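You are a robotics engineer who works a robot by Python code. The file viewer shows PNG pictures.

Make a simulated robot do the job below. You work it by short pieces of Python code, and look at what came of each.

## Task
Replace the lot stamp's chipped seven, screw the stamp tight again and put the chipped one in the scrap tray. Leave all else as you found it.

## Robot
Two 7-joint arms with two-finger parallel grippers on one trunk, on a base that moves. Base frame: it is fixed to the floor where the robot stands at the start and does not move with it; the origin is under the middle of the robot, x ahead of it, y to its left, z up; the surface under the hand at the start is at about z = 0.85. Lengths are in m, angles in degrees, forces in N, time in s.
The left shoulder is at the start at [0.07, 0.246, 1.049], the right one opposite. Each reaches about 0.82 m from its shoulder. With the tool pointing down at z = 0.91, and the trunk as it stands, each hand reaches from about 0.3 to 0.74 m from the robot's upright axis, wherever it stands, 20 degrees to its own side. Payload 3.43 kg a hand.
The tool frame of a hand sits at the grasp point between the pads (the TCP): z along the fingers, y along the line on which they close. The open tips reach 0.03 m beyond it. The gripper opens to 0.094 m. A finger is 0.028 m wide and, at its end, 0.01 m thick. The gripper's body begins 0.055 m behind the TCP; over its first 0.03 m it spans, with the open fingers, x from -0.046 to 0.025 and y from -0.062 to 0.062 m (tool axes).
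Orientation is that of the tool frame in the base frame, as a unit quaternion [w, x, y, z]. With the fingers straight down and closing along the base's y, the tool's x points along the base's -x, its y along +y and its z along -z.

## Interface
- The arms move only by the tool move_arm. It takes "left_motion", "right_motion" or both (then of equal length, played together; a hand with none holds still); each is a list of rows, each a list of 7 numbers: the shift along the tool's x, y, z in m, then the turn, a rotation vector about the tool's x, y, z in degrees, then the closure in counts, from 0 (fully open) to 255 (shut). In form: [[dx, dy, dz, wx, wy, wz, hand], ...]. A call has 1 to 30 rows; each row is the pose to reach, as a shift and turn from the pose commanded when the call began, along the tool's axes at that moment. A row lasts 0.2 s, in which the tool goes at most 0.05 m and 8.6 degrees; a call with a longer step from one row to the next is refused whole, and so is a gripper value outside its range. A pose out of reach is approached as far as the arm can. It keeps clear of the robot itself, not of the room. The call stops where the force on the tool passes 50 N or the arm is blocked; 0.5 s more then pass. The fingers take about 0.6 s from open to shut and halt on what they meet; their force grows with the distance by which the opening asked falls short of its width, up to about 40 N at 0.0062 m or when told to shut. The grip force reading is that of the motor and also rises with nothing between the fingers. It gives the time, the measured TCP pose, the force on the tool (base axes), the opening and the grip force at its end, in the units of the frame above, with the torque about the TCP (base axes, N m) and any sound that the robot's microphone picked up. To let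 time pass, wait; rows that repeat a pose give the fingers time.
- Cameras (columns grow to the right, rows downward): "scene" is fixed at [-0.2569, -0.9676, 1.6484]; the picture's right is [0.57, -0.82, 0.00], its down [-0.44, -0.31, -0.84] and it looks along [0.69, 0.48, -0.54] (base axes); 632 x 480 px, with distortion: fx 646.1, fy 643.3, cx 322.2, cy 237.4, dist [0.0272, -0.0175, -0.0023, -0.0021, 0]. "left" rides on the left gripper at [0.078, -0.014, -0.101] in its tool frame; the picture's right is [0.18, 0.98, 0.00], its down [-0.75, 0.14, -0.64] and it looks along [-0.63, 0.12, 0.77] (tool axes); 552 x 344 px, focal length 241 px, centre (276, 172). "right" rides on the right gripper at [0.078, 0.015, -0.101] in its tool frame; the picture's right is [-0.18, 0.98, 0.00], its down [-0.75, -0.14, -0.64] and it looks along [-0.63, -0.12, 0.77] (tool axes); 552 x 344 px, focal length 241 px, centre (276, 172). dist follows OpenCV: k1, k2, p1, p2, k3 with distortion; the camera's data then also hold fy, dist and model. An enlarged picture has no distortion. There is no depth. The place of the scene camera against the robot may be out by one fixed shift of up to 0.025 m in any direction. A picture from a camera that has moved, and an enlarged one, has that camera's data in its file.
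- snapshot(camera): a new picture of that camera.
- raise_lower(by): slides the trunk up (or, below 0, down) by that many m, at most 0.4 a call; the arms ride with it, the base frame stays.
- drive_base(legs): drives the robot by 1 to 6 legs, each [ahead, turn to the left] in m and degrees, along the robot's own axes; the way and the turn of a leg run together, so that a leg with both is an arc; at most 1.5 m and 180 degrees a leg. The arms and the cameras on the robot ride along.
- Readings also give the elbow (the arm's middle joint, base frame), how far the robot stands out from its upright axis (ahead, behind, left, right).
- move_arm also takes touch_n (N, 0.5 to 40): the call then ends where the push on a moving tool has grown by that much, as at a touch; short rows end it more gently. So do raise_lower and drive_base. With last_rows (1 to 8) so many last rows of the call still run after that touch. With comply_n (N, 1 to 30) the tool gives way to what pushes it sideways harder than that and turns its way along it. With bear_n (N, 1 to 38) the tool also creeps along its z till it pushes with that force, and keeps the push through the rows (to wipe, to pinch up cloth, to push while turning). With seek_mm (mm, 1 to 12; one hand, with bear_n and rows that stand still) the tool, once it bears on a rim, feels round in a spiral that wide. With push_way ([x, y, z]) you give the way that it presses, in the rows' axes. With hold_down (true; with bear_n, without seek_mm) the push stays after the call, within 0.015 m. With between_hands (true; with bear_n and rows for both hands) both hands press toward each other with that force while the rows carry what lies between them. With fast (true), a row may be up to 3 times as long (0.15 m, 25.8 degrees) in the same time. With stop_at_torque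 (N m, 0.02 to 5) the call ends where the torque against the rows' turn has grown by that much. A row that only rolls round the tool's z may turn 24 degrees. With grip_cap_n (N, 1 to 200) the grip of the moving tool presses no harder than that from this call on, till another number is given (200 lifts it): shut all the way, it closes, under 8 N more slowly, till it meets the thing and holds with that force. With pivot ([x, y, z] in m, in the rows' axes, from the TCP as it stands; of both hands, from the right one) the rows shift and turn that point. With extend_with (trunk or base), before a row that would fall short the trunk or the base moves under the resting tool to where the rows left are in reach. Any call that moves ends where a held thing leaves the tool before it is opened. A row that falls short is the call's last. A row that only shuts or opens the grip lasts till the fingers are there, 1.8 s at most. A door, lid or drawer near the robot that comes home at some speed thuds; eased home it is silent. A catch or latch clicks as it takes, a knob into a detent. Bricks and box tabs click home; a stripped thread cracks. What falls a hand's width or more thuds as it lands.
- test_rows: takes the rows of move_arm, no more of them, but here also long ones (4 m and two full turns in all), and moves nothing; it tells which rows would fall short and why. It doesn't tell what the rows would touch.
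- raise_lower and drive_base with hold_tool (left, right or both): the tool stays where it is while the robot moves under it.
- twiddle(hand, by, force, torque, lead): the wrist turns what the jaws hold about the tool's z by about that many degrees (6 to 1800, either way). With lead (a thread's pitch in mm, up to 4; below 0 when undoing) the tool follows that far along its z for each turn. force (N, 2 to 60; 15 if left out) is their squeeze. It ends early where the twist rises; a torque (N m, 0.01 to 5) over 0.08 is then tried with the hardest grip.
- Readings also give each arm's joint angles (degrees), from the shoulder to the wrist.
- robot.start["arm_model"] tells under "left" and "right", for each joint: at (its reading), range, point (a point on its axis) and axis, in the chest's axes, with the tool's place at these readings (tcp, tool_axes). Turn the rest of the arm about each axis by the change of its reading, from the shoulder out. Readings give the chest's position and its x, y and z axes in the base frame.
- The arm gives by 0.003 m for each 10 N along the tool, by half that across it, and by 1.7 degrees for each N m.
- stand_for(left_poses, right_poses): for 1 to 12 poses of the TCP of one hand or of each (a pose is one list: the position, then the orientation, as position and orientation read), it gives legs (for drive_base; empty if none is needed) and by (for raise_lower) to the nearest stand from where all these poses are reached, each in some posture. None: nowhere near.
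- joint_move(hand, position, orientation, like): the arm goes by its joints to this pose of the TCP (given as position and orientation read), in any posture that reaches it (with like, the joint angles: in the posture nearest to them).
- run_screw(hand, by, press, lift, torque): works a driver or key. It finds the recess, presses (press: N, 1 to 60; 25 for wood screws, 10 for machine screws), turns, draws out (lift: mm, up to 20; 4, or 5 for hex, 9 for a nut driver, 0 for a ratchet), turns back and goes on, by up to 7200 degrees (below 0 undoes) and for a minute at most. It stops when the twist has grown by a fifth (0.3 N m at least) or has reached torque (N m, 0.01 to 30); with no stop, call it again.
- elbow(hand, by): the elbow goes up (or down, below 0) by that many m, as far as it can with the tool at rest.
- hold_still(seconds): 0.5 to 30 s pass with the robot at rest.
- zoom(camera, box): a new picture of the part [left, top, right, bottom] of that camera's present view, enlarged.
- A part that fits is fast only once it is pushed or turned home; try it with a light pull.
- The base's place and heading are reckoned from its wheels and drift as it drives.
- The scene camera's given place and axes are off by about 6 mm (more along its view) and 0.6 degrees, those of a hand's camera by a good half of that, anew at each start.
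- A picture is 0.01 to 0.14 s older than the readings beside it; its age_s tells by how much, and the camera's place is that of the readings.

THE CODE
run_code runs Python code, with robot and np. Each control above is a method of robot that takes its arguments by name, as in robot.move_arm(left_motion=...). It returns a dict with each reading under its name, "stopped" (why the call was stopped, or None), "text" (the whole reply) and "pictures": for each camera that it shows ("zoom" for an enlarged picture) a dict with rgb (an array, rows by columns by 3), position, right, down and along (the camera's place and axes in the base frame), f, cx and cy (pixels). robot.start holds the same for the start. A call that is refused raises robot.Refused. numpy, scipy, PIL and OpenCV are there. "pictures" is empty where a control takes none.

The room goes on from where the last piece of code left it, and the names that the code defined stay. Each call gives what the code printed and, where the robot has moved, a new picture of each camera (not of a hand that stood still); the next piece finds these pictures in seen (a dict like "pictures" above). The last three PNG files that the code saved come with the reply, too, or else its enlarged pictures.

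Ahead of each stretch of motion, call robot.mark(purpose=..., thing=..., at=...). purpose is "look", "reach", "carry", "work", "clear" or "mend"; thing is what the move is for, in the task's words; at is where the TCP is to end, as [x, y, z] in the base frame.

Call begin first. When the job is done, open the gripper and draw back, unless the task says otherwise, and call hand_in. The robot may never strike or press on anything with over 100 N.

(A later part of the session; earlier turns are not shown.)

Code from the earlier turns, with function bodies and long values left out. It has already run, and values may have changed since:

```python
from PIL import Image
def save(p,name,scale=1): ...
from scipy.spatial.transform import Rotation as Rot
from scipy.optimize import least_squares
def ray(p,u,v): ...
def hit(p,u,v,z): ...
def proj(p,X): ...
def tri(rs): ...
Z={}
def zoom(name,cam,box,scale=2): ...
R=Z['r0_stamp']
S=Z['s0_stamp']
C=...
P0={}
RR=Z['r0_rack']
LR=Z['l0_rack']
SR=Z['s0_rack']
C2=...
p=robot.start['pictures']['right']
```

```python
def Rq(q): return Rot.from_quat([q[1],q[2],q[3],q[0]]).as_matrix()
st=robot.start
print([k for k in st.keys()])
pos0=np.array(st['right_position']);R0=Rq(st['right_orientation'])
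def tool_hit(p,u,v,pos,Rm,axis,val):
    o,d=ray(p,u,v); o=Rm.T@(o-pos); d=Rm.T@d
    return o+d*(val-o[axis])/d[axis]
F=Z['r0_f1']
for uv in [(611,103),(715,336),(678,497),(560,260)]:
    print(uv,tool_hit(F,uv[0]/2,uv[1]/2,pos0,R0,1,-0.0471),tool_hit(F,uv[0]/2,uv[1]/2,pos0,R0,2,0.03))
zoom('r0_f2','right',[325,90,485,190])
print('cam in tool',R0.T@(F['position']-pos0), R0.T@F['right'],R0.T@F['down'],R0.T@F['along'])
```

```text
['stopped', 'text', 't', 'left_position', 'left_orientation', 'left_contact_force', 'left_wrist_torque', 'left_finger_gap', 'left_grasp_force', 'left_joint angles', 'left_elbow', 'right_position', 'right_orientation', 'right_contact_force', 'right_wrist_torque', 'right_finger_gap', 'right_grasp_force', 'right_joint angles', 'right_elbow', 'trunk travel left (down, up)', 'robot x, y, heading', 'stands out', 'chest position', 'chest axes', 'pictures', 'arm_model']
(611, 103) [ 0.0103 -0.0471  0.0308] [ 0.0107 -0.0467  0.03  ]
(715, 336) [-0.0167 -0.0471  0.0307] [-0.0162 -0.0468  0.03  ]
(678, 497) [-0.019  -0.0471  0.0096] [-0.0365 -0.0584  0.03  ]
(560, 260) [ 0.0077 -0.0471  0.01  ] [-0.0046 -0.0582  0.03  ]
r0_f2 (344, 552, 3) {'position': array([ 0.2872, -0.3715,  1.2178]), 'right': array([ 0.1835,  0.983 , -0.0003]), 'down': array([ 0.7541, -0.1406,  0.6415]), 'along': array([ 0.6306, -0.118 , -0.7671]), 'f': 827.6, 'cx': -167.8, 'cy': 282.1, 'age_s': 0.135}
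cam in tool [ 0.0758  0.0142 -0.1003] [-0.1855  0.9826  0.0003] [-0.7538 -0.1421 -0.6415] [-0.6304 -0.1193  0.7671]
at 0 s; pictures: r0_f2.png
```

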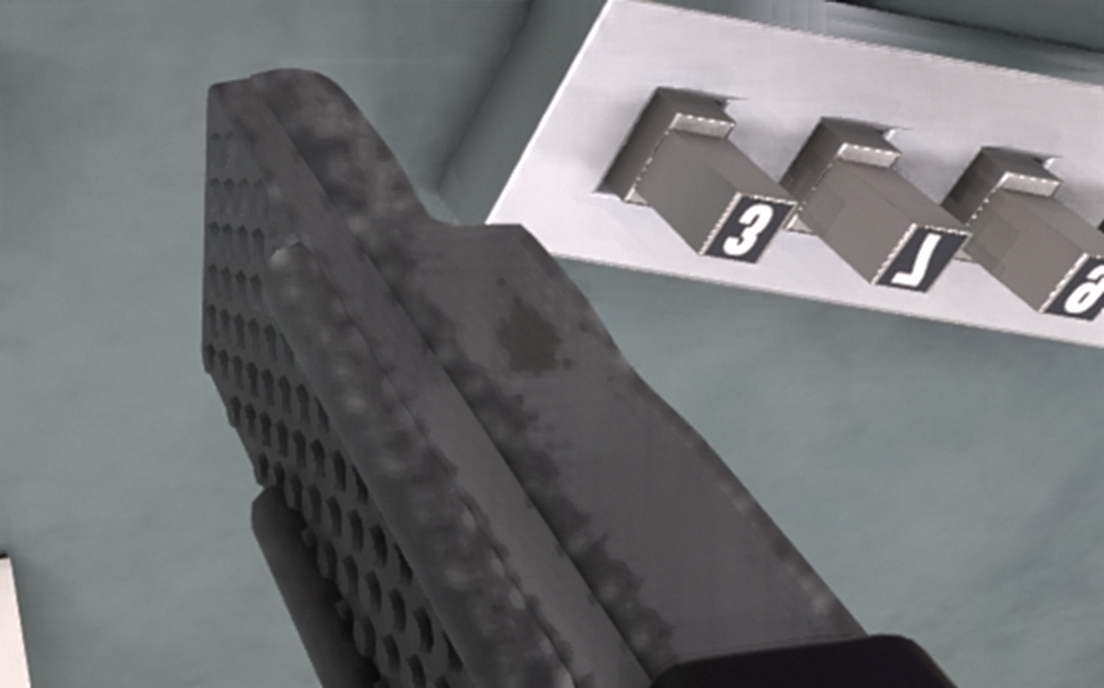

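```python
import copy
# parameters: name -> (initial, prior sigma)
PAR={}
def addp(n,v,s): PAR[n]=(v,s)
for c,(st_,sr_) in {'right':(0.0025,0.3),'left':(0.0025,0.3),'scene':(0.02,0.5)}.items():
    for a in 'xyz': addp(c+'_t'+a,0,st_); addp(c+'_r'+a,0,np.radians(sr_))
for n,v in dict(sx=0.44,sy=-0.43,z0=0.845,sth=np.radians(-23),bl=0.095,bw=0.028,bh=0.032,pl=0.095,pw=0.022,ph=0.044,nd=0.074,nh=0.063,pitch=0.02,tw=0.0068,td=0.0075,th=0.066,wl=0.04,ww=0.009,
   kx=0.52,ky=-0.125,kth=np.radians(-21),kl=0.09,kw=0.03,kh=0.026,kp=0.04,kt=0.066,fw=0.0135).items(): addp(n,v,0.05 if 'th'!=n[-2:] or n=='th' else 1)
PAR['fw']=(0.0135,0.0005)
def SF(q,u,v,w):
    t=q['sth']; ev=np.array([np.cos(t),np.sin(t),0]); eu=np.array([-np.sin(t),np.cos(t),0])
    return np.array([q['sx'],q['sy'],q['z0']])+u*eu+v*ev+np.array([0,0,w])
def KF(q,u,v,w):
    t=q['kth']; ev=np.array([np.cos(t),np.sin(t),0]); eu=np.array([-np.sin(t),np.cos(t),0])
    return np.array([q['kx'],q['ky'],q['z0']])+u*eu+v*ev+np.array([0,0,w])
SI={'t1':1.5,'t4':0.5,'t7':-0.5,'t2':-1.5}; KI={'k3':-1.5,'k7':-0.5,'k6':0.5,'k5':1.5}
def point(q,name):
    if callable(name): return name(q)
    if name=='nutR': return SF(q,-q['nd'],0,q['nh'])
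    if name=='nutL': return SF(q,q['nd'],0,q['nh'])
    a,b=name.split('_'); sv={'n':-1,'f':1,'c':0}[b[0]]; su={'R':-1,'L':1,'c':0}[b[1]]
    if a=='pl': return SF(q,su*q['pl'],sv*q['pw'],q['ph'])
    if a=='bt': return SF(q,su*q['bl'],sv*q['bw'],q['bh'])
    if a=='bb': return SF(q,su*q['bl'],sv*q['bw'],0)
    if a=='win': return SF(q,su*q['wl'],sv*q['ww'],q['ph'])
    if a in SI: return SF(q,SI[a]*q['pitch']+su*q['tw'],sv*q['td'],q['th'])
    if a in KI: return KF(q,KI[a]*q['kp']+su*q['tw'],sv*q['td'],q['kt'])
    if a=='rk': return KF(q,su*q['kl'],sv*q['kw'],q['kh'])
    if a=='rkb': return KF(q,su*q['kl'],sv*q['kw'],0)
    raise KeyError(name)
def corr(q,cam,p):
    M=np.stack([p['right'],p['down'],p['along']],1)
    U,_,Vt=np.linalg.svd(M);M=U@Vt
    t=np.array([q[cam+'_t'+a] for a in 'xyz']); r=np.array([q[cam+'_r'+a] for a in 'xyz'])
    M2=M@Rot.from_rotvec(r).as_matrix()
    o={k:v for k,v in p.items()}
    o.update(position=p['position']+M@t,right=M2[:,0],down=M2[:,1],along=M2[:,2]); return o
OBS=[]  # (cam, picture key, point, (u,v) in saved 2x pixels, sigma)
def ob(cam,key,name,uv,s=2.0,sc=2): OBS.append((cam,key,name,np.array(uv,float)/sc,s/sc))
for k,(a,b) in C.items(): ob('right','r0_stamp',k,a); ob('scene','s0_stamp',k,b)
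ob('right','r0_stamp','pl_fL',(968,560)); ob('scene','s0_stamp','bt_fR',(968,662)); ob('scene','s0_stamp','bb_fR',(965,798)); ob('scene','s0_stamp','win_fR',(719,475))
for k,(a,b,c) in C2.items():
    n=k.replace('t5','k5').replace('t6','k6')
    ob('right','r0_rack',n,a,2 if 'rkb' not in n else 10); ob('left','l0_rack',n,b)
    if c: ob('scene','s0_rack',n,c,2 if 'rkb' not in n else 5)
for n,uv in {'rk_nR':(218,148),'k7_nR':(550,401),'k7_nL':(616,412),'k7_fR':(506,467),'k7_fL':(569,477),'k3_nR':(357,367),'k3_nL':(423,377),'k3_fR':(315,434),'k3_fL':(379,445),'k6_nR':(738,434),'k6_nL':(804,446)}.items(): ob('right','r0_rack',n,uv)
ob('right','r0_rack','rkb_nR',(165,98),6)
def fing(pos,Rm,sx,sy,gap): return lambda q: pos+Rm@np.array([sx*q['fw'],sy*gap/2,0.03])
g=0.0942
ob('right','r0_f1',fing(pos0,R0,1,-1,g),(611,102),4);ob('right','r0_f1',fing(pos0,R0,-1,-1,g),(716,336),4)
ob('right','r0_f2',fing(pos0,R0,1,1,g),(209,85),4);ob('right','r0_f2',fing(pos0,R0,-1,1,g),(203,369),4)
posL=np.array(st['left_position']);RL=Rq(st['left_orientation'])
ob('scene','s0_fl',fing(posL,RL,1,1,g),(329,535),4,1.5);ob('scene','s0_fl',fing(posL,RL,-1,1,g),(414,495),4,1.5)
def fit(verbose=True):
    names=list(PAR); x0=np.array([PAR[n][0] for n in names]); sg=np.array([PAR[n][1] for n in names])
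    def res(x):
        q=dict(zip(names,x)); cc={}; r=[]
        for cam,key,name,uv,s in OBS:
            if key not in cc: cc[key]=corr(q,cam,Z[key])
            r+=list((proj(cc[key],point(q,name))-uv)/s)
        return np.concatenate([r,(x-x0)/sg])
    s=least_squares(res,x0,x_scale=np.minimum(sg,0.003),loss='soft_l1',f_scale=2)
    q=dict(zip(names,s.x)); cov=np.linalg.inv(s.jac.T@s.jac); sd=dict(zip(names,np.sqrt(np.diag(cov))))
    if verbose:
        print('rms',np.sqrt(np.mean(s.fun[:2*len(OBS)]**2)))
        print(' '.join(f"{n}={(np.degrees(q[n]) if ('_r' in n or n in('sth','kth')) else q[n]*1000):.2f}({(np.degrees(sd[n]) if ('_r' in n or n in('sth','kth')) else sd[n]*1000):.2f})" for n in names))
        for i,o in enumerate(OBS):
            e=s.fun[2*i:2*i+2]
            if np.abs(e).max()>2.5: print('  big',o[1],o[2] if isinstance(o[2],str) else 'fn',e)
    return q
Q=fit()
for n in ['nutR','nutL','t7_cc','k7_cc']: print(n,point(Q,n))
```

```text
rms 0.6665081079547945
right_tx=-1.63(0.36) right_rx=0.04(0.16) right_ty=-1.97(0.50) right_ry=0.19(0.11) right_tz=-1.43(0.53) right_rz=0.21(0.10) left_tx=-1.21(1.89) left_rx=0.15(0.21) left_ty=-1.56(1.49) left_ry=-0.21(0.22) left_tz=1.74(1.70) left_rz=0.12(0.20) scene_tx=-3.95(3.95) scene_rx=-0.18(0.20) scene_ty=9.89(4.41) scene_ry=-0.69(0.18) scene_tz=-30.70(7.04) scene_rz=-0.09(0.11) sx=436.59(1.26) sy=-429.57(0.71) z0=845.30(2.82) sth=-22.86(0.12) bl=95.07(0.69) bw=27.88(0.25) bh=33.76(0.49) pl=95.36(0.70) pw=21.77(0.22) ph=45.64(0.52) nd=72.47(0.56) nh=66.15(0.69) pitch=20.04(0.16) tw=6.69(0.07) td=7.12(0.07) th=70.17(0.66) wl=38.46(0.36) ww=8.72(0.22) kx=511.14(1.68) ky=-125.11(1.51) kth=-20.77(0.13) kl=89.80(0.63) kw=29.78(0.24) kh=27.16(1.04) kp=40.17(0.25) kt=65.48(1.08) fw=13.72(0.22)
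nutR [ 0.4084 -0.4963  0.9115]
nutL [ 0.4647 -0.3628  0.9115]
t7_cc [ 0.4327 -0.4388  0.9155]
k7_cc [ 0.504  -0.1439  0.9108]
at 0 s; pictures: none, as the robot has not moved
```

```python
from scipy.spatial.transform import Slerp
from scipy.interpolate import PchipInterpolator
RD=np.diag([-1.,1,-1])
def ori(psi,tilt=0):
    # yaw psi about base z; tilt>0: the body leans to the tool's -x side
    return Rot.from_euler('z',psi,degrees=True).as_matrix()@RD@Rot.from_euler('y',tilt,degrees=True).as_matrix()
def yawtilt(Rm):
    y=Rm[:,1]; psi=np.degrees(np.arctan2(-y[0],y[1])); M=ori(psi).T@Rm
    return psi,np.degrees(np.arctan2(M[0,2],M[2,2])),np.degrees(np.arcsin(y[2]))
def cnt(gap): return float(np.clip(255*(1-gap/0.0942),0,255))
last=robot.start
def cur(): return np.array(last['right_position']),Rq(last['right_orientation'])
def show(r):
    global last
    last=r; p,Rm=cur()
    print('t',r['t'],'pos',p,'yaw/tilt/roll',np.round(yawtilt(Rm),2),'F',r['right_contact_force'],'T',r['right_wrist_torque'],'gap',r['right_finger_gap'],'grip',r['right_grasp_force'],'stopped',r['stopped'])
    print('  joints',r['right_joint angles'],'chest',r['chest position'],'base',r['robot x, y, heading'])
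    extra=[l for l in r['text'].split('\n') if not l.startswith(('left_','right_','t:','trunk travel','robot x','stands out','chest '))]
    if extra: print('  ',extra)
    return r
def row(p0,R0_,p,Rm,g): return [*map(float,R0_.T@(p-p0)),*map(float,np.degrees(Rot.from_matrix(R0_.T@Rm).as_rotvec())),float(g)]
def plan(wps,g0,step=0.04,astep=7.5,start=None,ease=True,n=None):
    # wps: list of (pos,psi,tilt,counts); smooth path from the present pose
    p0,R0_=start if start is not None else cur()
    ps,ti,ro=yawtilt(R0_)
    ps+=360*np.round((wps[0][1]-ps)/360)
    A=np.array([[*p0,ps,ti,g0,ro]]+[[*w[0],w[1],w[2],w[3],0] for w in wps],float)
    d=np.maximum(np.linalg.norm(np.diff(A[:,:3],axis=0),axis=1)/step,np.hypot(np.diff(A[:,3]),np.diff(A[:,4]))/astep); d=np.maximum(d,0.3)
    s=np.r_[0,np.cumsum(d)]; f=PchipInterpolator(s,A) if len(A)>2 else (lambda x:A[0]+np.outer(x/s[-1],A[1]-A[0]))
    N=n or max(1,int(np.ceil(s[-1]+(1.0 if ease else 0))))
    while True:
        t=np.arange(1,N+1)/N
        if ease and N>2:
            w=np.ones(N);w[0]=0.5;w[-1]=0.45
            t=np.cumsum(w)/w.sum()
        B=f(t*s[-1]); poses=[(b[:3],ori(b[3],b[4])@Rot.from_euler('x',0,degrees=True).as_matrix(),b[5]) for b in B]
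        pp=[(p0,R0_)]+[(a,b) for a,b,_ in poses]
        ok=all(np.linalg.norm(pp[i+1][0]-pp[i][0])<0.049 and np.degrees(Rot.from_matrix(pp[i][1].T@pp[i+1][1]).magnitude())<8.5 for i in range(N))
        if ok: break
        N+=1
    return [row(p0,R0_,*x) for x in poses]
print(ori(67,30))
for uv in [(520,125),(470,205),(435,285),(352,318),(300,400)]:
    print(uv,tool_hit(corr(Q,'right',Z['r0_f1']),uv[0]/2,uv[1]/2,pos0,R0,0,0.013))
sc=corr(Q,'scene',robot.start['pictures']['scene'])
for n,uv,z in [('cardL',(319,275),0.845),('cardR',(506,361),0.845),('tray',(461,428),0.87),('tray',(516,403),0.87),('tray',(587,472),0.87)]:
    X=hit(sc,*uv,z); print(n,X)
def quat(Rm):
    x=Rot.from_matrix(Rm).as_quat(); return [x[3],x[0],x[1],x[2]]
PSI=np.degrees(Q['sth'])+90
nR=point(Q,'nutR');nL=point(Q,'nutL')
rows=plan([(nR+[0,0,0.075],PSI,0,cnt(0.045))],0)
print(len(rows)); print(robot.test_rows(right_motion=rows)['text'])
```

```text
[[-0.3384 -0.9205 -0.1954]
 [-0.7972  0.3907 -0.4603]
 [ 0.5     0.     -0.866 ]]
(520, 125) [ 0.013  -0.056   0.0301]
(470, 205) [ 0.013  -0.0566  0.0173]
(435, 285) [ 0.013  -0.0557  0.0056]
(352, 318) [ 0.013  -0.0617  0.0028]
(300, 400) [ 0.013 -0.062 -0.007]
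cardL [ 0.6097 -0.3264  0.845 ]
cardR [ 0.5913 -0.7509  0.845 ]
tray [ 0.385  -0.7589  0.87  ]
tray [ 0.4825 -0.8083  0.87  ]
tray [ 0.4163 -0.9397  0.87  ]
10
every row is in reach
at 0 s; pictures: scene
```

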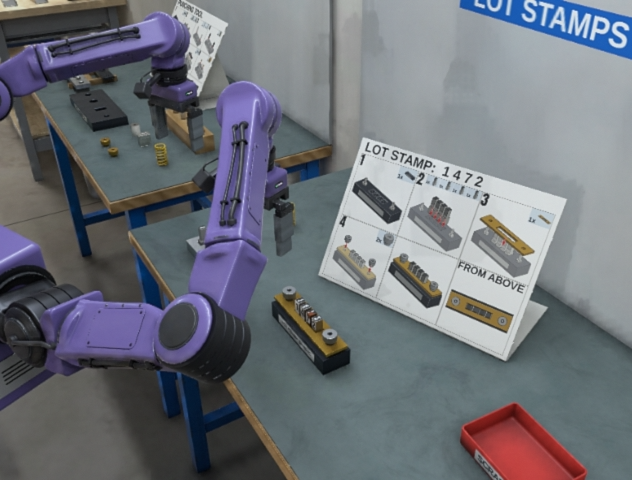

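```python
def test(poses):
    p0,R0_=cur()
    rows=[row(p0,R0_,p,ori(ps,ti),100) for p,ps,ti in poses]
    print(robot.test_rows(right_motion=rows)['text'])
k7=point(Q,'k7_cc');t7=point(Q,'t7_cc'); KPS=np.degrees(Q['kth'])+90
def tcp_for(pt,ps,ti,d=0.009):
    # TCP so that the lower finger corner lies d under pt, the covered strip centred on pt
    Rm=ori(ps,ti); x0=ori(ps)[:,0]; a=np.radians(abs(ti)); sg=np.sign(ti)
    off=(d/np.tan(a)-d*np.tan(a))/2
    corner=pt-np.array([0,0,d])-sg*x0*off
    return corner-Rm@np.array([-sg*0.0138,0,0.03])
test([(nR+[0,0,0.018],PSI,0),(SF(Q,-0.15,0,0.038),PSI,0),(nL+[0,0,0.018],PSI,0),(SF(Q,0.15,0,0.038),PSI,0),(SF(Q,0,0,0.07),PSI,0),(SF(Q,0,-0.085,0.12),PSI,0),(SF(Q,0,-0.085,0.03),PSI,0)])
test([(tcp_for(t7,PSI,30),PSI,30),(tcp_for(t7,PSI,30)+[0,0,0.07],PSI,30),(np.array([0.41,-0.81,0.95]),PSI,30),(np.array([0.41,-0.82,0.925]),PSI,30),(SF(Q,0,0,0.2),PSI+90,30),(tcp_for(k7,KPS+180,30)+[0,0,0.07],KPS+180,30),(tcp_for(k7,KPS+180,30),KPS+180,30)])
```

```text
every row is in reach
every row is in reach
at 0 s; pictures: scene
```

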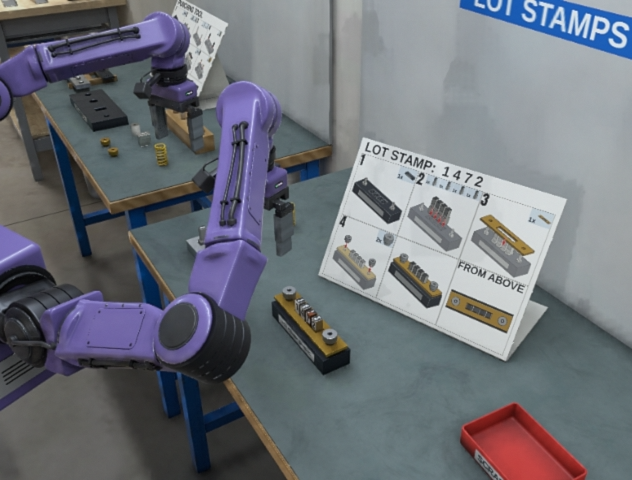

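```python
G=0
def go(wps,**kw):
    global G
    pk={k:kw.pop(k) for k in ('step','astep','ease','n','start') if k in kw}
    rows=plan(wps,G,**pk)
    r=robot.move_arm(right_motion=rows,**kw); G=wps[-1][3]
    return show(r)
robot.mark(purpose='reach',thing='right thumb nut of the lot stamp',at=list(map(float,nR+[0,0,0.02])))
r=go([(nR+[0,0,0.065],PSI,0,cnt(0.046))])
```

```text
t 3.0 pos [ 0.4088 -0.4967  0.9742] yaw/tilt/roll [67.25  0.    0.  ] F [-0.1, 0.1, -1.1] T [0.01, 0.0, -0.02] gap 0.0461 grip 0.1 stopped None
  joints [143.2, 91.2, 56.3, 102.8, -32.3, -140.3, -0.5] chest [-0.0007, -0.0005, 1.0486] base [-0.0028, 0.0006, -0.1]
   ["right joints allow a turn about the tool's z of: [170.0, -170.0]"]
at 3 s; pictures: scene, right
```

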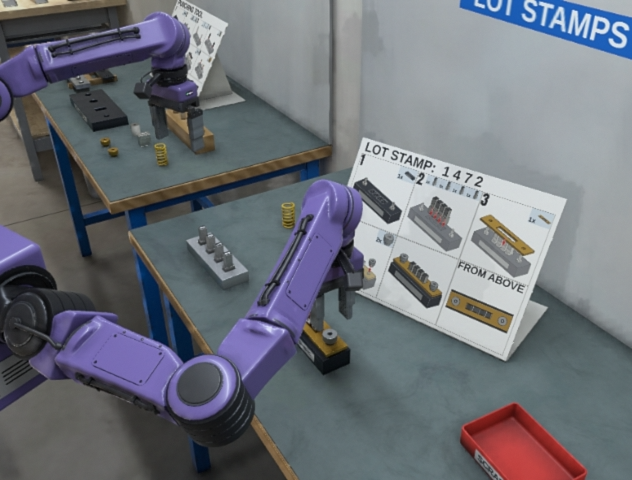

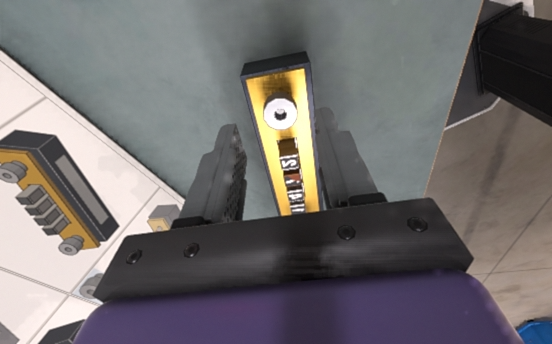

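```python
from PIL import ImageDraw
POSE={}
def zoomo(name,cam,box,pts=(),scale=2):
    z=robot.zoom(camera=cam,box=box); p=z['pictures']['zoom']; Z[name]=p; POSE[name]=(*cur(),last['right_finger_gap'])
    overlay(name,cam,pts,scale); return p
def overlay(name,cam,pts=(),scale=2):
    p=Z[name]; im=Image.fromarray(p['rgb']); im=im.resize((int(im.width*scale),int(im.height*scale)),Image.LANCZOS); d=ImageDraw.Draw(im)
    c=corr(Q,cam,p); out=[]
    for n in pts:
        X=point(Q,n) if isinstance(n,str) or callable(n) else n
        u,v=proj(c,X)*scale
        if 0<u<im.width and 0<v<im.height:
            d.ellipse([u-1.5,v-1.5,u+1.5,v+1.5],fill=(255,0,255)); out.append((n if isinstance(n,str) else '.',round(u),round(v)))
    im.save(name+'.png'); print(name,out)
ALL=['nutR','nutL']+[a+'_'+b for a in ('pl','bt','bb','win','t2','t7','t4','t1') for b in ('nR','nL','fR','fL')]
zoomo('r1_a','right',[205,45,355,138],ALL)
zoomo('r1_b','right',[205,115,365,215],ALL)
zoomo('s1_rack','scene',[170,215,270,295],[a+'_'+b for a in ('rk','rkb','k3','k7','k6','k5') for b in ('nR','nL','fR','fL')])
```

```text
r1_a [('nutR', 549, 504), ('pl_nR', 719, 167), ('pl_fR', 299, 248), ('bt_nR', 767, 123), ('bt_fR', 255, 224), ('bb_nR', 735, 41), ('bb_fR', 285, 132), ('win_nR', 665, 668)]
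r1_b [('bb_nL', 791, 570), ('bb_fL', 518, 606), ('win_nR', 624, 141), ('win_nL', 688, 550), ('win_fR', 492, 163), ('win_fL', 579, 565), ('t2_nR', 626, 264), ('t2_nL', 640, 350), ('t2_fR', 509, 282), ('t2_fL', 528, 367), ('t7_nR', 647, 390), ('t7_nL', 659, 466), ('t7_fR', 536, 406), ('t7_fL', 553, 481), ('t4_nR', 665, 502), ('t4_nL', 676, 570), ('t4_fR', 561, 516), ('t4_fL', 576, 583), ('t1_nR', 682, 602), ('t1_nL', 692, 663), ('t1_fR', 583, 615), ('t1_fL', 596, 675)]
s1_rack [('rk_nR', 655, 780), ('rk_nL', 229, 303), ('rk_fR', 965, 665), ('rk_fL', 520, 207), ('rkb_nR', 669, 906), ('rkb_nL', 246, 423), ('rkb_fR', 975, 791), ('rkb_fL', 534, 326), ('k3_nR', 696, 489), ('k3_nL', 661, 453), ('k3_fR', 771, 463), ('k3_fL', 736, 427), ('k7_nR', 593, 381), ('k7_nL', 560, 346), ('k7_fR', 667, 356), ('k7_fL', 633, 322), ('k6_nR', 495, 278), ('k6_nL', 463, 244), ('k6_fR', 567, 254), ('k6_fL', 535, 221), ('k5_nR', 400, 179), ('k5_nL', 369, 146), ('k5_fR', 472, 155), ('k5_fL', 440, 124)]
at 3 s; pictures: r1_a.png, r1_b.png, s1_rack.png
```

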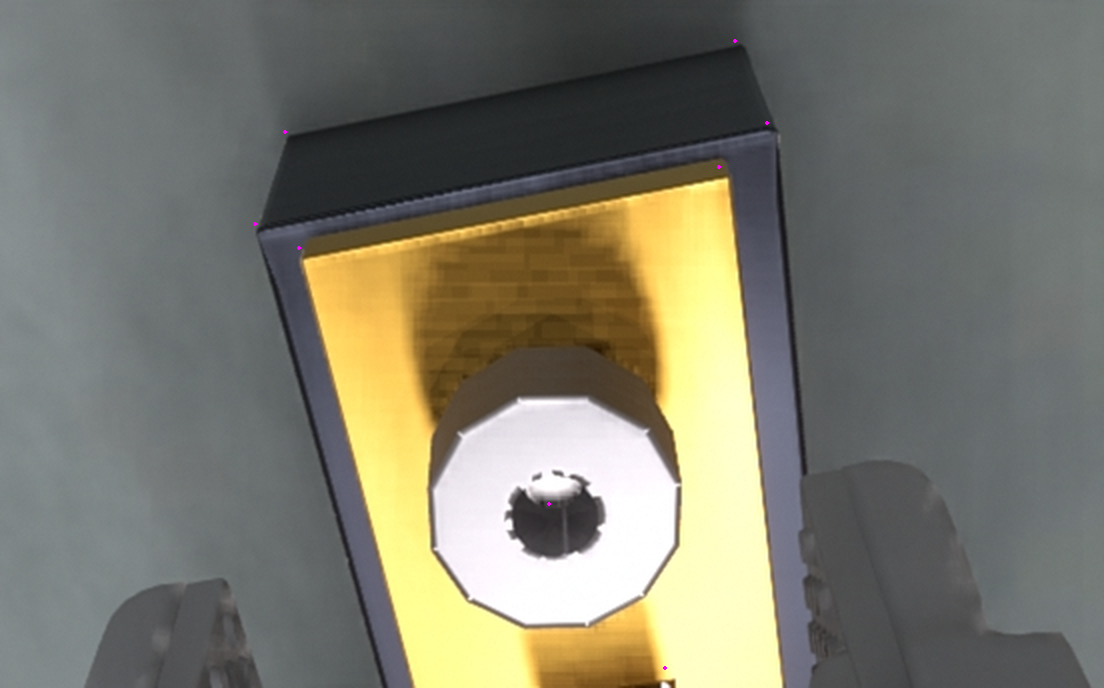

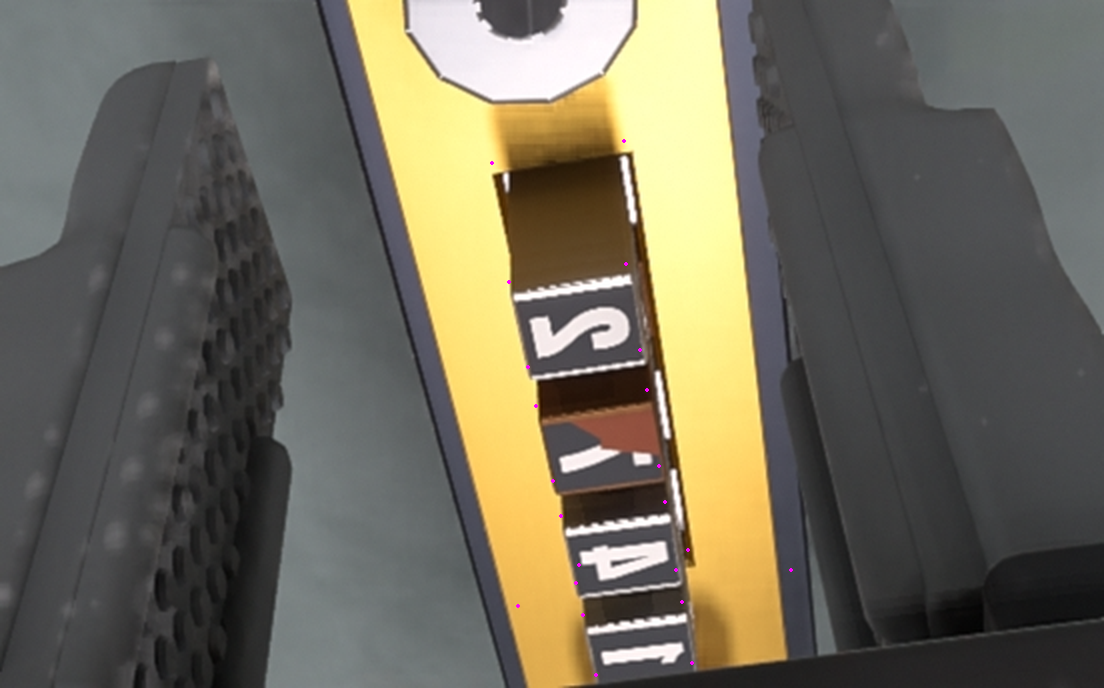

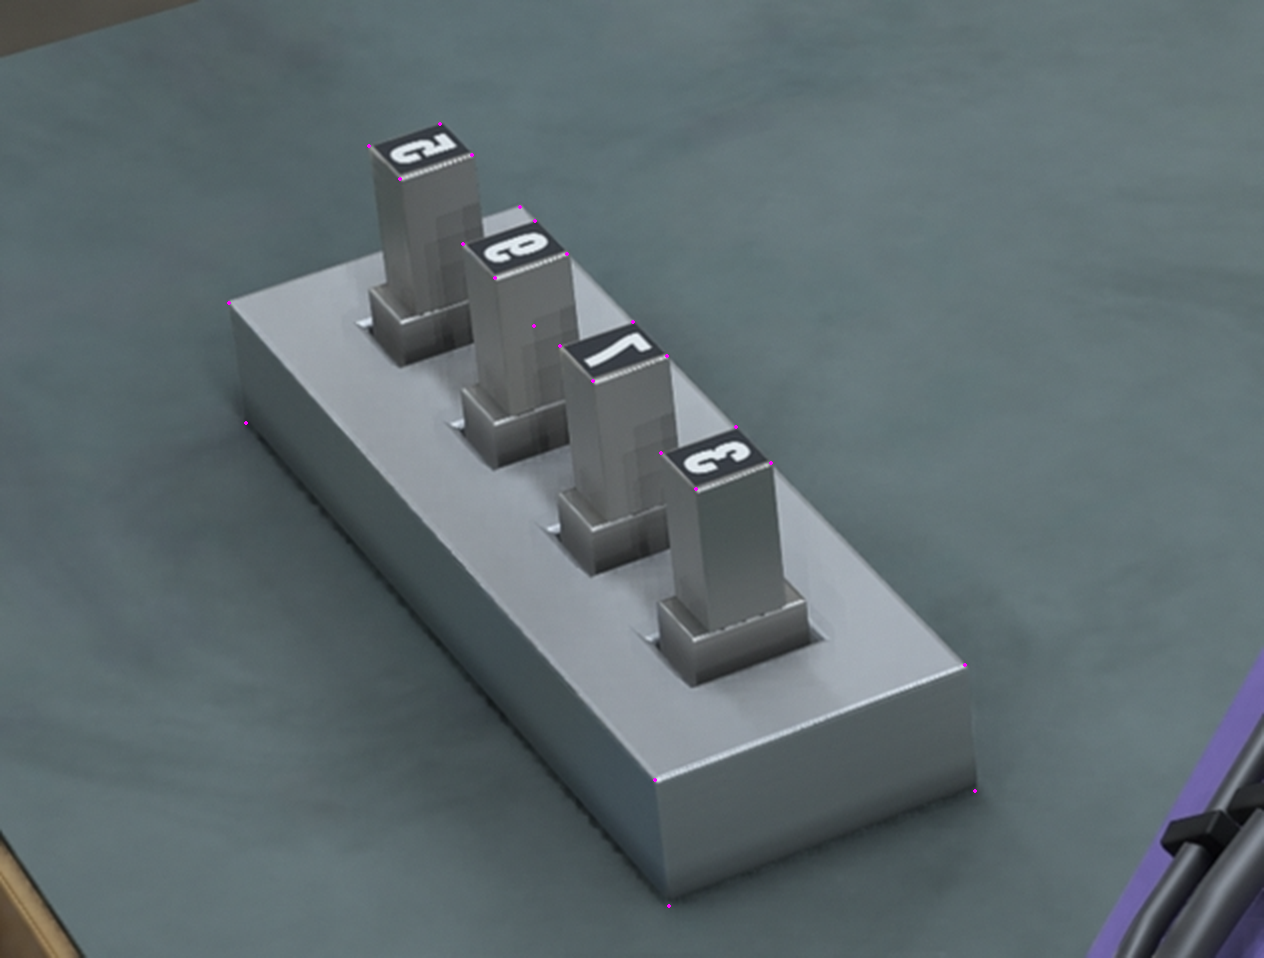

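```python
for n,uv in {'nutR':(556,514),'pl_nR':(729,177),'pl_fR':(304,259),'bt_nR':(777,129),'bt_fR':(258,232),'bb_nR':(743,45),'bb_fR':(288,137)}.items(): ob('right','r1_a',n,uv)
for n,uv in {'win_nR':(632,152),'win_fR':(493,174),'win_nL':(694,566),'t2_nR':(632,275),'t2_nL':(647,362),'t2_fR':(513,293),'t2_fL':(532,380),'t7_nR':(653,402),'t7_nL':(665,480),'t7_fR':(540,419),'t7_fL':(557,494),'t4_nR':(671,515),'t4_nL':(682,583),'t4_fR':(565,528),'t4_fL':(580,597),'t1_nR':(687,615),'t1_fR':(587,627)}.items(): ob('right','r1_b',n,uv)
pp,RRm,gg=POSE['r1_b']
ob('right','r1_b',fing(pp,RRm,1,-1,gg),(214,58),4);ob('right','r1_b',fing(pp,RRm,-1,-1,gg),(291,300),4);ob('right','r1_a',fing(pp,RRm,1,1,gg),(802,475),4)
for n,uv in {'rk_nR':(656,780),'rk_nL':(229,303),'rk_fR':(966,665),'rk_fL':(521,207),'rkb_nR':(669,902),'k3_nR':(697,490),'k3_nL':(661,454),'k3_fR':(772,463),'k7_nR':(594,381),'k7_nL':(560,346),'k7_fR':(668,356),'k6_nR':(496,278),'k6_fR':(568,254),'k5_nR':(401,179),'k5_nL':(370,147),'k5_fR':(472,155),'k5_fL':(440,125)}.items(): ob('scene','s1_rack',n,uv)
Q=fit()
for n in ['nutR','nutL','t7_cc','k7_cc']: print(n,point(Q,n))
c=corr(Q,'right',Z['r1_a']); nR=point(Q,'nutR')
V=[(519,398),(588,398),(648,431),(681,485),(679,547),(645,598),(588,627),(526,627),(469,599),(433,550),(430,488),(459,433)]
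W=np.array([hit(c,u/2,v/2,nR[2]) for u,v in V]); m=W.mean(0); print(m,np.linalg.norm(W-m,axis=1),np.degrees(np.arctan2((W-m)[:,1],(W-m)[:,0]))%30)
print('hole',[hit(c,u/2,v/2,nR[2])-m for u,v in [(507,515),(604,515)]])
```

```text
rms 0.77448982050808
right_tx=-1.28(0.27) right_rx=0.05(0.09) right_ty=-1.86(0.28) right_ry=0.18(0.07) right_tz=-0.35(0.50) right_rz=0.18(0.08) left_tx=-2.97(1.51) left_rx=0.23(0.20) left_ty=-2.82(1.27) left_ry=-0.28(0.21) left_tz=1.81(1.13) left_rz=0.01(0.19) scene_tx=-8.75(2.60) scene_rx=-0.36(0.14) scene_ty=5.18(3.00) scene_ry=-0.51(0.12) scene_tz=-26.98(2.55) scene_rz=-0.17(0.08) sx=436.01(0.15) sy=-429.00(0.26) z0=847.62(0.65) sth=-22.87(0.09) bl=94.58(0.17) bw=27.81(0.10) bh=33.64(0.38) pl=94.63(0.17) pw=21.70(0.11) ph=45.65(0.36) nd=71.95(0.19) nh=65.75(0.45) pitch=19.89(0.06) tw=6.66(0.05) td=7.10(0.04) th=70.03(0.37) wl=38.24(0.17) ww=8.90(0.13) kx=510.10(0.67) ky=-126.85(0.73) kth=-20.74(0.10) kl=88.93(0.27) kw=29.62(0.13) kh=26.49(0.47) kp=39.81(0.12) kt=64.62(0.45) fw=13.66(0.18)
  big r0_rack k6_nR [2.6029 0.1176]
  big r0_f2 fn [-0.0118 -2.6651]
  big r1_b win_nL [-0.0883 -2.6008]
  big r1_b fn [ 3.7813 -0.3459]
  big r1_b fn [ 4.1802 -0.2368]
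nutR [ 0.408  -0.4953  0.9134]
nutL [ 0.464  -0.3627  0.9134]
t7_cc [ 0.4321 -0.4382  0.9177]
k7_cc [ 0.5031 -0.1455  0.9122]
[ 0.4082 -0.495   0.9134] [0.013  0.0128 0.0127 0.0129 0.013  0.013  0.0129 0.0128 0.0127 0.0129 0.0129 0.013 ] [12.7747 13.1907 12.4594 12.371  12.0377 12.5294 12.4819 13.2741 12.465  12.4236 11.924  13.0209]
hole [array([ 0.0039, -0.0029,  0.    ]), array([-0.0042,  0.0024,  0.    ])]
at 3 s; pictures: none, as the robot has not moved
```

```python
addp('fo',0.0005,0.001); addp('fz',0.03,0.0005)
def fing(pos,Rm,sx,sy,gap): return lambda q: pos+Rm@np.array([sx*q['fw'],sy*(gap/2+q['fo']),q['fz']])
OBS[:]=[o for o in OBS if isinstance(o[2],str)]
g=0.0942
ob('right','r0_f1',fing(pos0,R0,1,-1,g),(613,101),4);ob('right','r0_f1',fing(pos0,R0,-1,-1,g),(716,336),4)
ob('right','r0_f2',fing(pos0,R0,1,1,g),(208,85),4);ob('right','r0_f2',fing(pos0,R0,-1,1,g),(203,369),4)
ob('scene','s0_fl',fing(posL,RL,1,1,g),(329,535),5,1.5);ob('scene','s0_fl',fing(posL,RL,-1,1,g),(414,495),5,1.5)
ob('right','r1_b',fing(pp,RRm,1,-1,gg),(215,58),4);ob('right','r1_b',fing(pp,RRm,-1,-1,gg),(291,300),4);ob('right','r1_a',fing(pp,RRm,1,1,gg),(802,475),4)
Q=fit()
for n in ['nutR','nutL','t7_cc','k7_cc']: print(n,point(Q,n))
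nR=point(Q,'nutR')
robot.mark(purpose='reach',thing='right thumb nut of the lot stamp',at=list(map(float,nR+[0,0,0.019])))
r=go([(nR+[0,0,0.019],57.6,0,cnt(0.036))],step=0.015)
zoomo('r2_a','right',[195,75,375,187],ALL)
```

```text
rms 0.7645512494014147
right_tx=-1.10(0.33) right_rx=0.04(0.09) right_ty=-1.73(0.43) right_ry=0.14(0.07) right_tz=-0.83(0.83) right_rz=0.16(0.08) left_tx=-3.06(1.53) left_rx=0.23(0.20) left_ty=-2.81(1.32) left_ry=-0.27(0.21) left_tz=1.59(1.20) left_rz=0.01(0.19) scene_tx=-8.87(2.66) scene_rx=-0.38(0.14) scene_ty=4.48(3.13) scene_ry=-0.50(0.13) scene_tz=-27.47(2.96) scene_rz=-0.17(0.09) sx=435.90(0.19) sy=-429.06(0.27) z0=847.94(0.84) sth=-22.87(0.10) bl=94.61(0.20) bw=27.82(0.11) bh=33.67(0.38) pl=94.66(0.20) pw=21.71(0.12) ph=45.69(0.37) nd=71.97(0.20) nh=65.79(0.46) pitch=19.90(0.07) tw=6.66(0.05) td=7.10(0.04) th=70.09(0.39) wl=38.25(0.18) ww=8.90(0.13) kx=509.96(0.70) ky=-126.90(0.76) kth=-20.73(0.10) kl=88.90(0.27) kw=29.62(0.13) kh=26.44(0.46) kp=39.79(0.12) kt=64.59(0.45) fw=13.69(0.19) fo=0.23(0.29) fz=29.89(0.49)
  big r0_rack k6_nR [2.5716 0.1143]
  big r1_b win_nL [-0.0248 -2.6598]
  big r0_f1 fn [-2.9436 -0.4011]
  big r0_f2 fn [ 0.0765 -2.7294]
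  big r1_b fn [ 2.8447 -0.3333]
  big r1_b fn [ 3.5704 -0.2413]
nutR [ 0.4079 -0.4954  0.9137]
nutL [ 0.4639 -0.3627  0.9137]
t7_cc [ 0.432  -0.4382  0.918 ]
k7_cc [ 0.5029 -0.1455  0.9125]
t 4.6 pos [ 0.4072 -0.4961  0.9347] yaw/tilt/roll [57.49  0.05  0.16] F [-0.6, 0.5, 0.2] T [-0.01, -0.02, 0.02] gap 0.0357 grip 0.0 stopped None
  joints [141.0, 94.1, 53.3, 105.4, -40.9, -132.0, 3.3] chest [-0.0007, -0.0006, 1.0486] base [-0.0028, 0.0006, -0.1]
   ["right joints allow a turn about the tool's z of: [170.0, -180.0]"]
r2_a [('nutR', 518, 441), ('pl_nR', 648, 72), ('pl_fR', 241, 219), ('bt_nR', 696, 8), ('bt_fR', 205, 189), ('bb_fR', 243, 74), ('win_nR', 679, 544), ('win_fR', 540, 584)]
at 5 s; pictures: scene, right, r2_a.png
```

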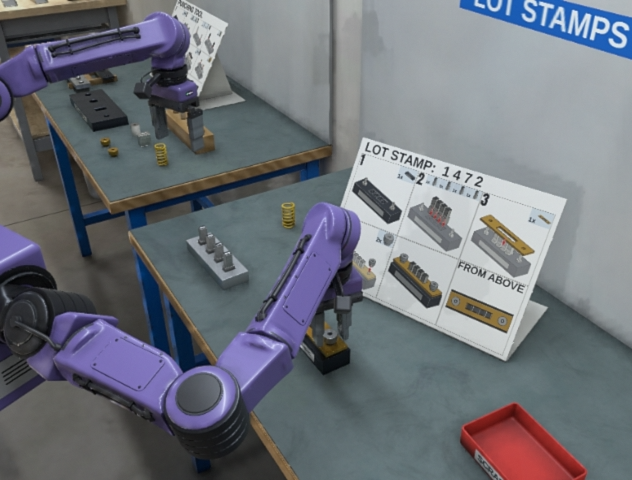

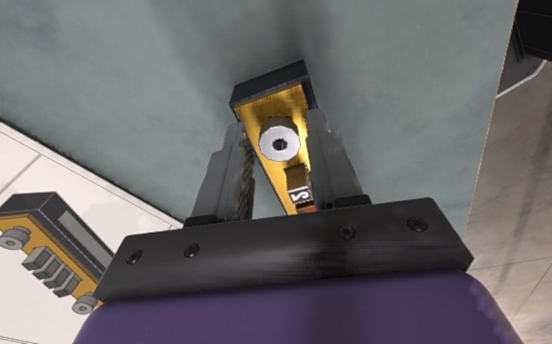

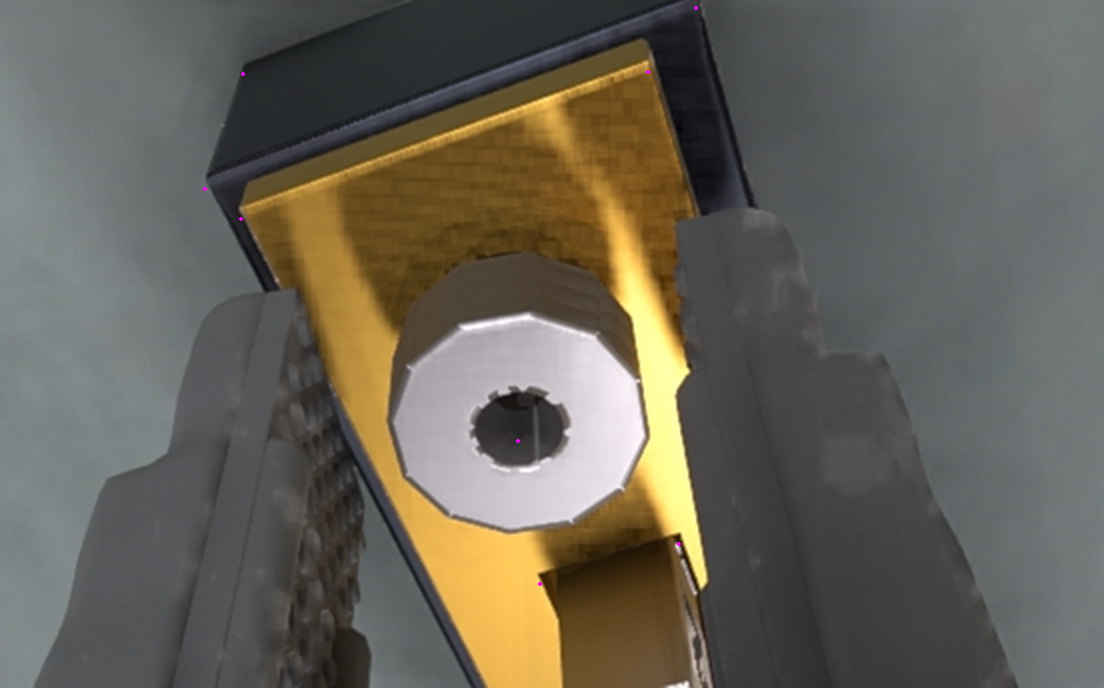

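```python
# per-view pose errors for the right camera
def corr(q,cam,p):
    M=np.stack([p['right'],p['down'],p['along']],1)
    U,_,Vt=np.linalg.svd(M);M=U@Vt
    t=np.array([q[cam+'_t'+a] for a in 'xyz']); r=np.array([q[cam+'_r'+a] for a in 'xyz'])
    M2=M@Rot.from_rotvec(r).as_matrix(); P=p['position']+M@t
    v=p.get('view')
    if v and (v+'_dx') in q:
        dR=Rot.from_rotvec([q[v+'_r'+a] for a in 'xyz']).as_matrix(); c0=p['tcp']
        P=c0+dR@(P-c0)+np.array([q[v+'_d'+a] for a in 'xyz']); M2=dR@M2
    o=dict(p); o.update(position=P,right=M2[:,0],down=M2[:,1],along=M2[:,2]); return o
def addview(v,keys,tcp):
    for k in keys: Z[k]['view']=v; Z[k]['tcp']=tcp
    for a in 'xyz': addp(v+'_d'+a,0,0.0005); addp(v+'_r'+a,0,np.radians(0.1))
def truepose(q,key):
    p,Rm,g=POSE[key]; v=Z[key].get('view')
    if v and (v+'_dx') in q:
        return p+np.array([q[v+'_d'+a] for a in 'xyz']),Rot.from_rotvec([q[v+'_r'+a] for a in 'xyz']).as_matrix()@Rm
    return p,Rm
def fing(key,sx,sy):
    def f(q):
        p,Rm=truepose(q,key); return p+Rm@np.array([sx*q['fw'],sy*(POSE[key][2]/2+q['fo']),q['fz']])
    return f
for k in ('r0_stamp','r0_rack','r0_f1','r0_f2'): POSE[k]=(pos0,R0,0.0942)
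POSE['s0_fl']=(posL,RL,0.0942)
addview('v0',['r0_stamp','r0_rack','r0_f1','r0_f2'],pos0); addview('v1',['r1_a','r1_b'],POSE['r1_a'][0]); addview('v2',['r2_a'],POSE['r2_a'][0])
OBS[:]=[o for o in OBS if isinstance(o[2],str)]
for key,sx,sy,uv in [('r0_f1',1,-1,(613,101)),('r0_f1',-1,-1,(716,336)),('r0_f2',1,1,(208,85)),('r0_f2',-1,1,(203,369)),('r1_b',1,-1,(215,58)),('r1_b',-1,-1,(291,300)),('r1_a',1,1,(802,475)),('r2_a',1,1,(676,220)),('r2_a',1,-1,(298,289))]: ob('right',key,fing(key,sx,sy),uv,5)
ob('scene','s0_fl',fing('s0_fl',1,1),(329,535),5,1.5);ob('scene','s0_fl',fing('s0_fl',-1,1),(414,495),5,1.5)
for n,uv in {'nutR':(521,429),'pl_nR':(652,59),'pl_fR':(241,207),'bt_fR':(207,178),'bb_fR':(245,64),'win_nR':(680,533),'win_fR':(538,574)}.items(): ob('right','r2_a',n,uv)
Q=fit()
def intool(key,X):
    p,Rm=truepose(Q,key); return Rm.T@(X-p)
print('nut in tool',intool('r2_a',point(Q,'nutR')))
for n in ['nutR','nutL','t7_cc','k7_cc']: print(n,point(Q,n))
```

```text
rms 0.6632366282460509
right_tx=-0.85(0.37) right_rx=0.16(0.13) right_ty=-1.25(0.52) right_ry=0.13(0.11) right_tz=-1.96(0.98) right_rz=0.18(0.10) left_tx=-1.68(1.56) left_rx=0.17(0.20) left_ty=-1.63(1.32) left_ry=-0.27(0.21) left_tz=0.92(1.32) left_rz=0.09(0.19) scene_tx=-7.92(2.98) scene_rx=-0.26(0.15) scene_ty=7.03(3.23) scene_ry=-0.55(0.14) scene_tz=-29.95(3.33) scene_rz=-0.11(0.09) sx=435.26(0.50) sy=-429.32(0.47) z0=847.82(1.15) sth=-22.94(0.11) bl=94.84(0.25) bw=27.86(0.12) bh=33.87(0.36) pl=94.91(0.24) pw=21.80(0.11) ph=45.86(0.36) nd=72.18(0.22) nh=66.09(0.46) pitch=19.95(0.07) tw=6.69(0.05) td=7.12(0.04) th=70.12(0.40) wl=38.45(0.17) ww=8.98(0.11) kx=510.42(0.91) ky=-125.65(0.98) kth=-20.81(0.11) kl=89.41(0.32) kw=29.76(0.13) kh=26.35(0.45) kp=40.01(0.14) kt=64.60(0.45) fw=13.93(0.22) fo=0.68(0.28) fz=29.97(0.49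) v0_dx=-0.29(0.42) v0_rx=0.03(0.09) v0_dy=-0.42(0.50) v0_ry=0.01(0.09) v0_dz=0.73(0.46) v0_rz=-0.07(0.08) v1_dx=-0.12(0.37) v1_rx=-0.01(0.09) v1_dy=0.14(0.37) v1_ry=0.02(0.09) v1_dz=-0.98(0.48) v1_rz=0.02(0.08) v2_dx=0.44(0.37) v2_rx=0.02(0.09) v2_dy=0.33(0.37) v2_ry=-0.02(0.09) v2_dz=0.13(0.44) v2_rz=0.03(0.09)
  big r0_f1 fn [-3.1323 -0.5752]
nut in tool [0.0003 0.0004 0.0209]
nutR [ 0.4071 -0.4958  0.9139]
nutL [ 0.4634 -0.3629  0.9139]
t7_cc [ 0.4314 -0.4385  0.9179]
k7_cc [ 0.5033 -0.1444  0.9124]
at 5 s; pictures: none, as the robot has not moved
```

```python
robot.mark(purpose='work',thing='right thumb nut: unscrew',at=list(map(float,cur()[0]+[0,0,-0.002])))
r=show(robot.move_arm(right_motion=[[0.0003,0.0003,0.002,0,0,0,cnt(0.030)],[0.0003,0.0003,0.002,0,0,0,255]])); G=255
r=show(robot.move_arm(right_motion=[[0,0,0,0,0,-a,255] for a in (2,4,6,8,10)],stop_at_torque=1.2))
zoomo('r3_a','right',[195,55,385,187],ALL)
```

```text
t 5.3 pos [ 0.4068 -0.4957  0.9348] yaw/tilt/roll [57.49 -0.06  0.1 ] F [2.4, 0.4, 2.1] T [-0.03, 0.0, -0.03] gap 0.0237 grip 40.0 stopped None
  joints [141.0, 94.2, 53.4, 105.5, -40.8, -132.2, 3.5] chest [-0.0004, -0.0003, 1.0487] base [-0.0028, 0.0006, -0.1]
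   ["right joints allow a turn about the tool's z of: [170.0, -180.0]"]
t 6.7 pos [ 0.4068 -0.4957  0.9348] yaw/tilt/roll [66.84 -0.03  0.25] F [3.4, 0.3, 4.2] T [0.02, 0.08, -0.08] gap 0.0237 grip 40.3 stopped None
  joints [141.4, 94.2, 53.0, 105.4, -40.8, -132.2, -6.0] chest [0.0001, 0.0005, 1.0475] base [-0.0028, 0.0006, -0.1]
   ["right joints allow a turn about the tool's z of: [180.0, -170.0]"]
r3_a [('nutR', 487, 459), ('pl_nR', 636, 166), ('pl_fR', 268, 236), ('bt_nR', 676, 121), ('bt_fR', 233, 206), ('bb_nR', 645, 40), ('bb_fR', 266, 116), ('win_nR', 589, 567), ('win_fR', 467, 586)]
at 7 s; pictures: scene, right, r3_a.png
```

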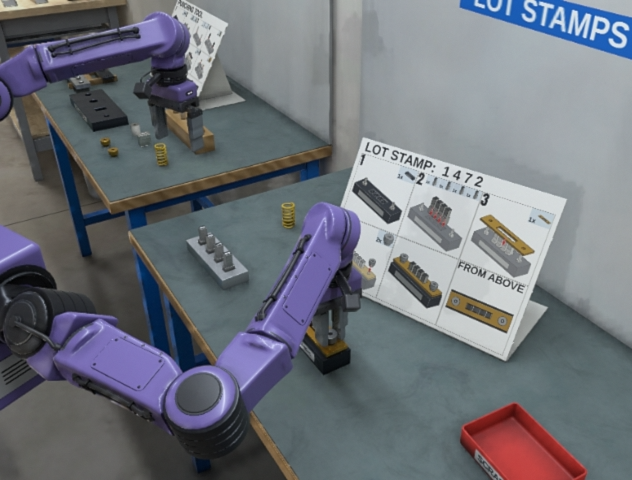

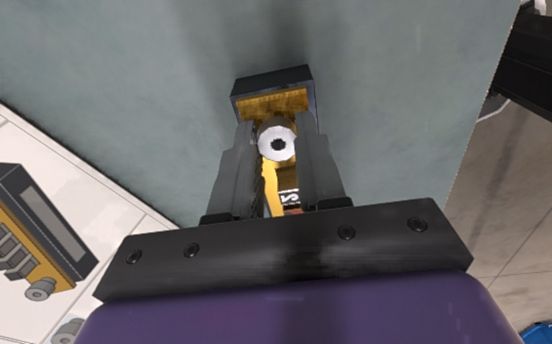

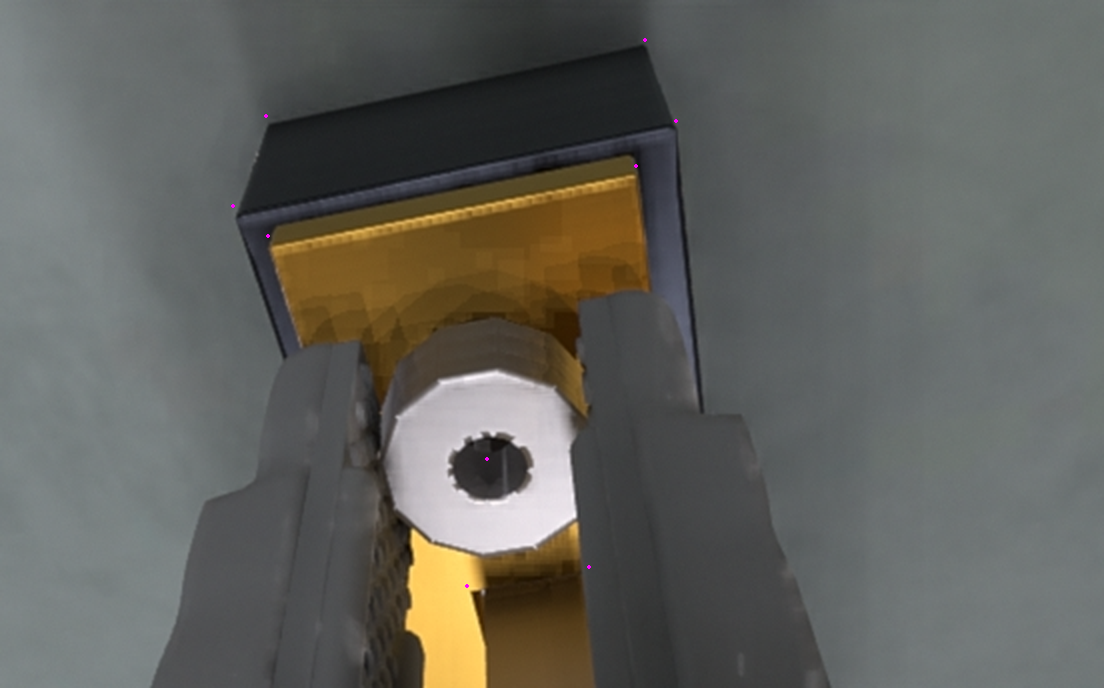

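```python
r=show(robot.twiddle(hand='right',by=-720,force=15,lead=-1.25))
zoomo('r4_a','right',[195,55,385,187],ALL)
zoomo('s4','scene',[280,290,380,380],ALL,1.5)
```

```text
t 68.5 pos [ 0.4075 -0.4963  0.9357] yaw/tilt/roll [66.9  -0.57  0.03] F [0.3, -0.4, 0.0] T [0.01, 0.01, 0.0] gap 0.0379 grip 0.0 stopped None
  joints [136.9, 94.2, 57.7, 105.4, -40.6, -131.5, -6.7] chest [0.0002, 0.0005, 1.0487] base [-0.0028, 0.0006, -0.1]
   ['fingers rolled: -720.0', 'strokes: 6']
r4_a [('nutR', 493, 458), ('pl_nR', 642, 169), ('pl_fR', 278, 236), ('bt_nR', 681, 123), ('bt_fR', 244, 205), ('bb_nR', 651, 39), ('bb_fR', 275, 113), ('win_nR', 593, 562), ('win_fR', 472, 580)]
s4 [('nutR', 473, 347), ('nutL', 150, 1), ('pl_nR', 443, 515), ('pl_nL', 28, 48), ('pl_fR', 613, 442), ('bt_nR', 419, 567), ('bt_nL', 8, 95), ('bt_fR', 635, 473), ('bt_fL', 209, 21), ('bb_nR', 419, 681), ('bb_nL', 14, 204), ('bb_fR', 632, 586), ('bb_fL', 212, 128), ('win_nR', 359, 344), ('win_nL', 189, 157), ('win_fR', 427, 316), ('win_fL', 256, 132), ('t2_nR', 361, 253), ('t2_nL', 330, 220), ('t2_fR', 416, 231), ('t2_fL', 384, 198), ('t7_nR', 315, 204), ('t7_nL', 285, 171), ('t7_fR', 369, 182), ('t7_fL', 339, 150), ('t4_nR', 270, 155), ('t4_nL', 240, 124), ('t4_fR', 324, 134), ('t4_fL', 294, 103), ('t1_nR', 226, 108), ('t1_nL', 197, 77), ('t1_fR', 280, 88), ('t1_fL', 251, 57)]
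at 68 s; pictures: scene, right, r4_a.png, s4.png
```

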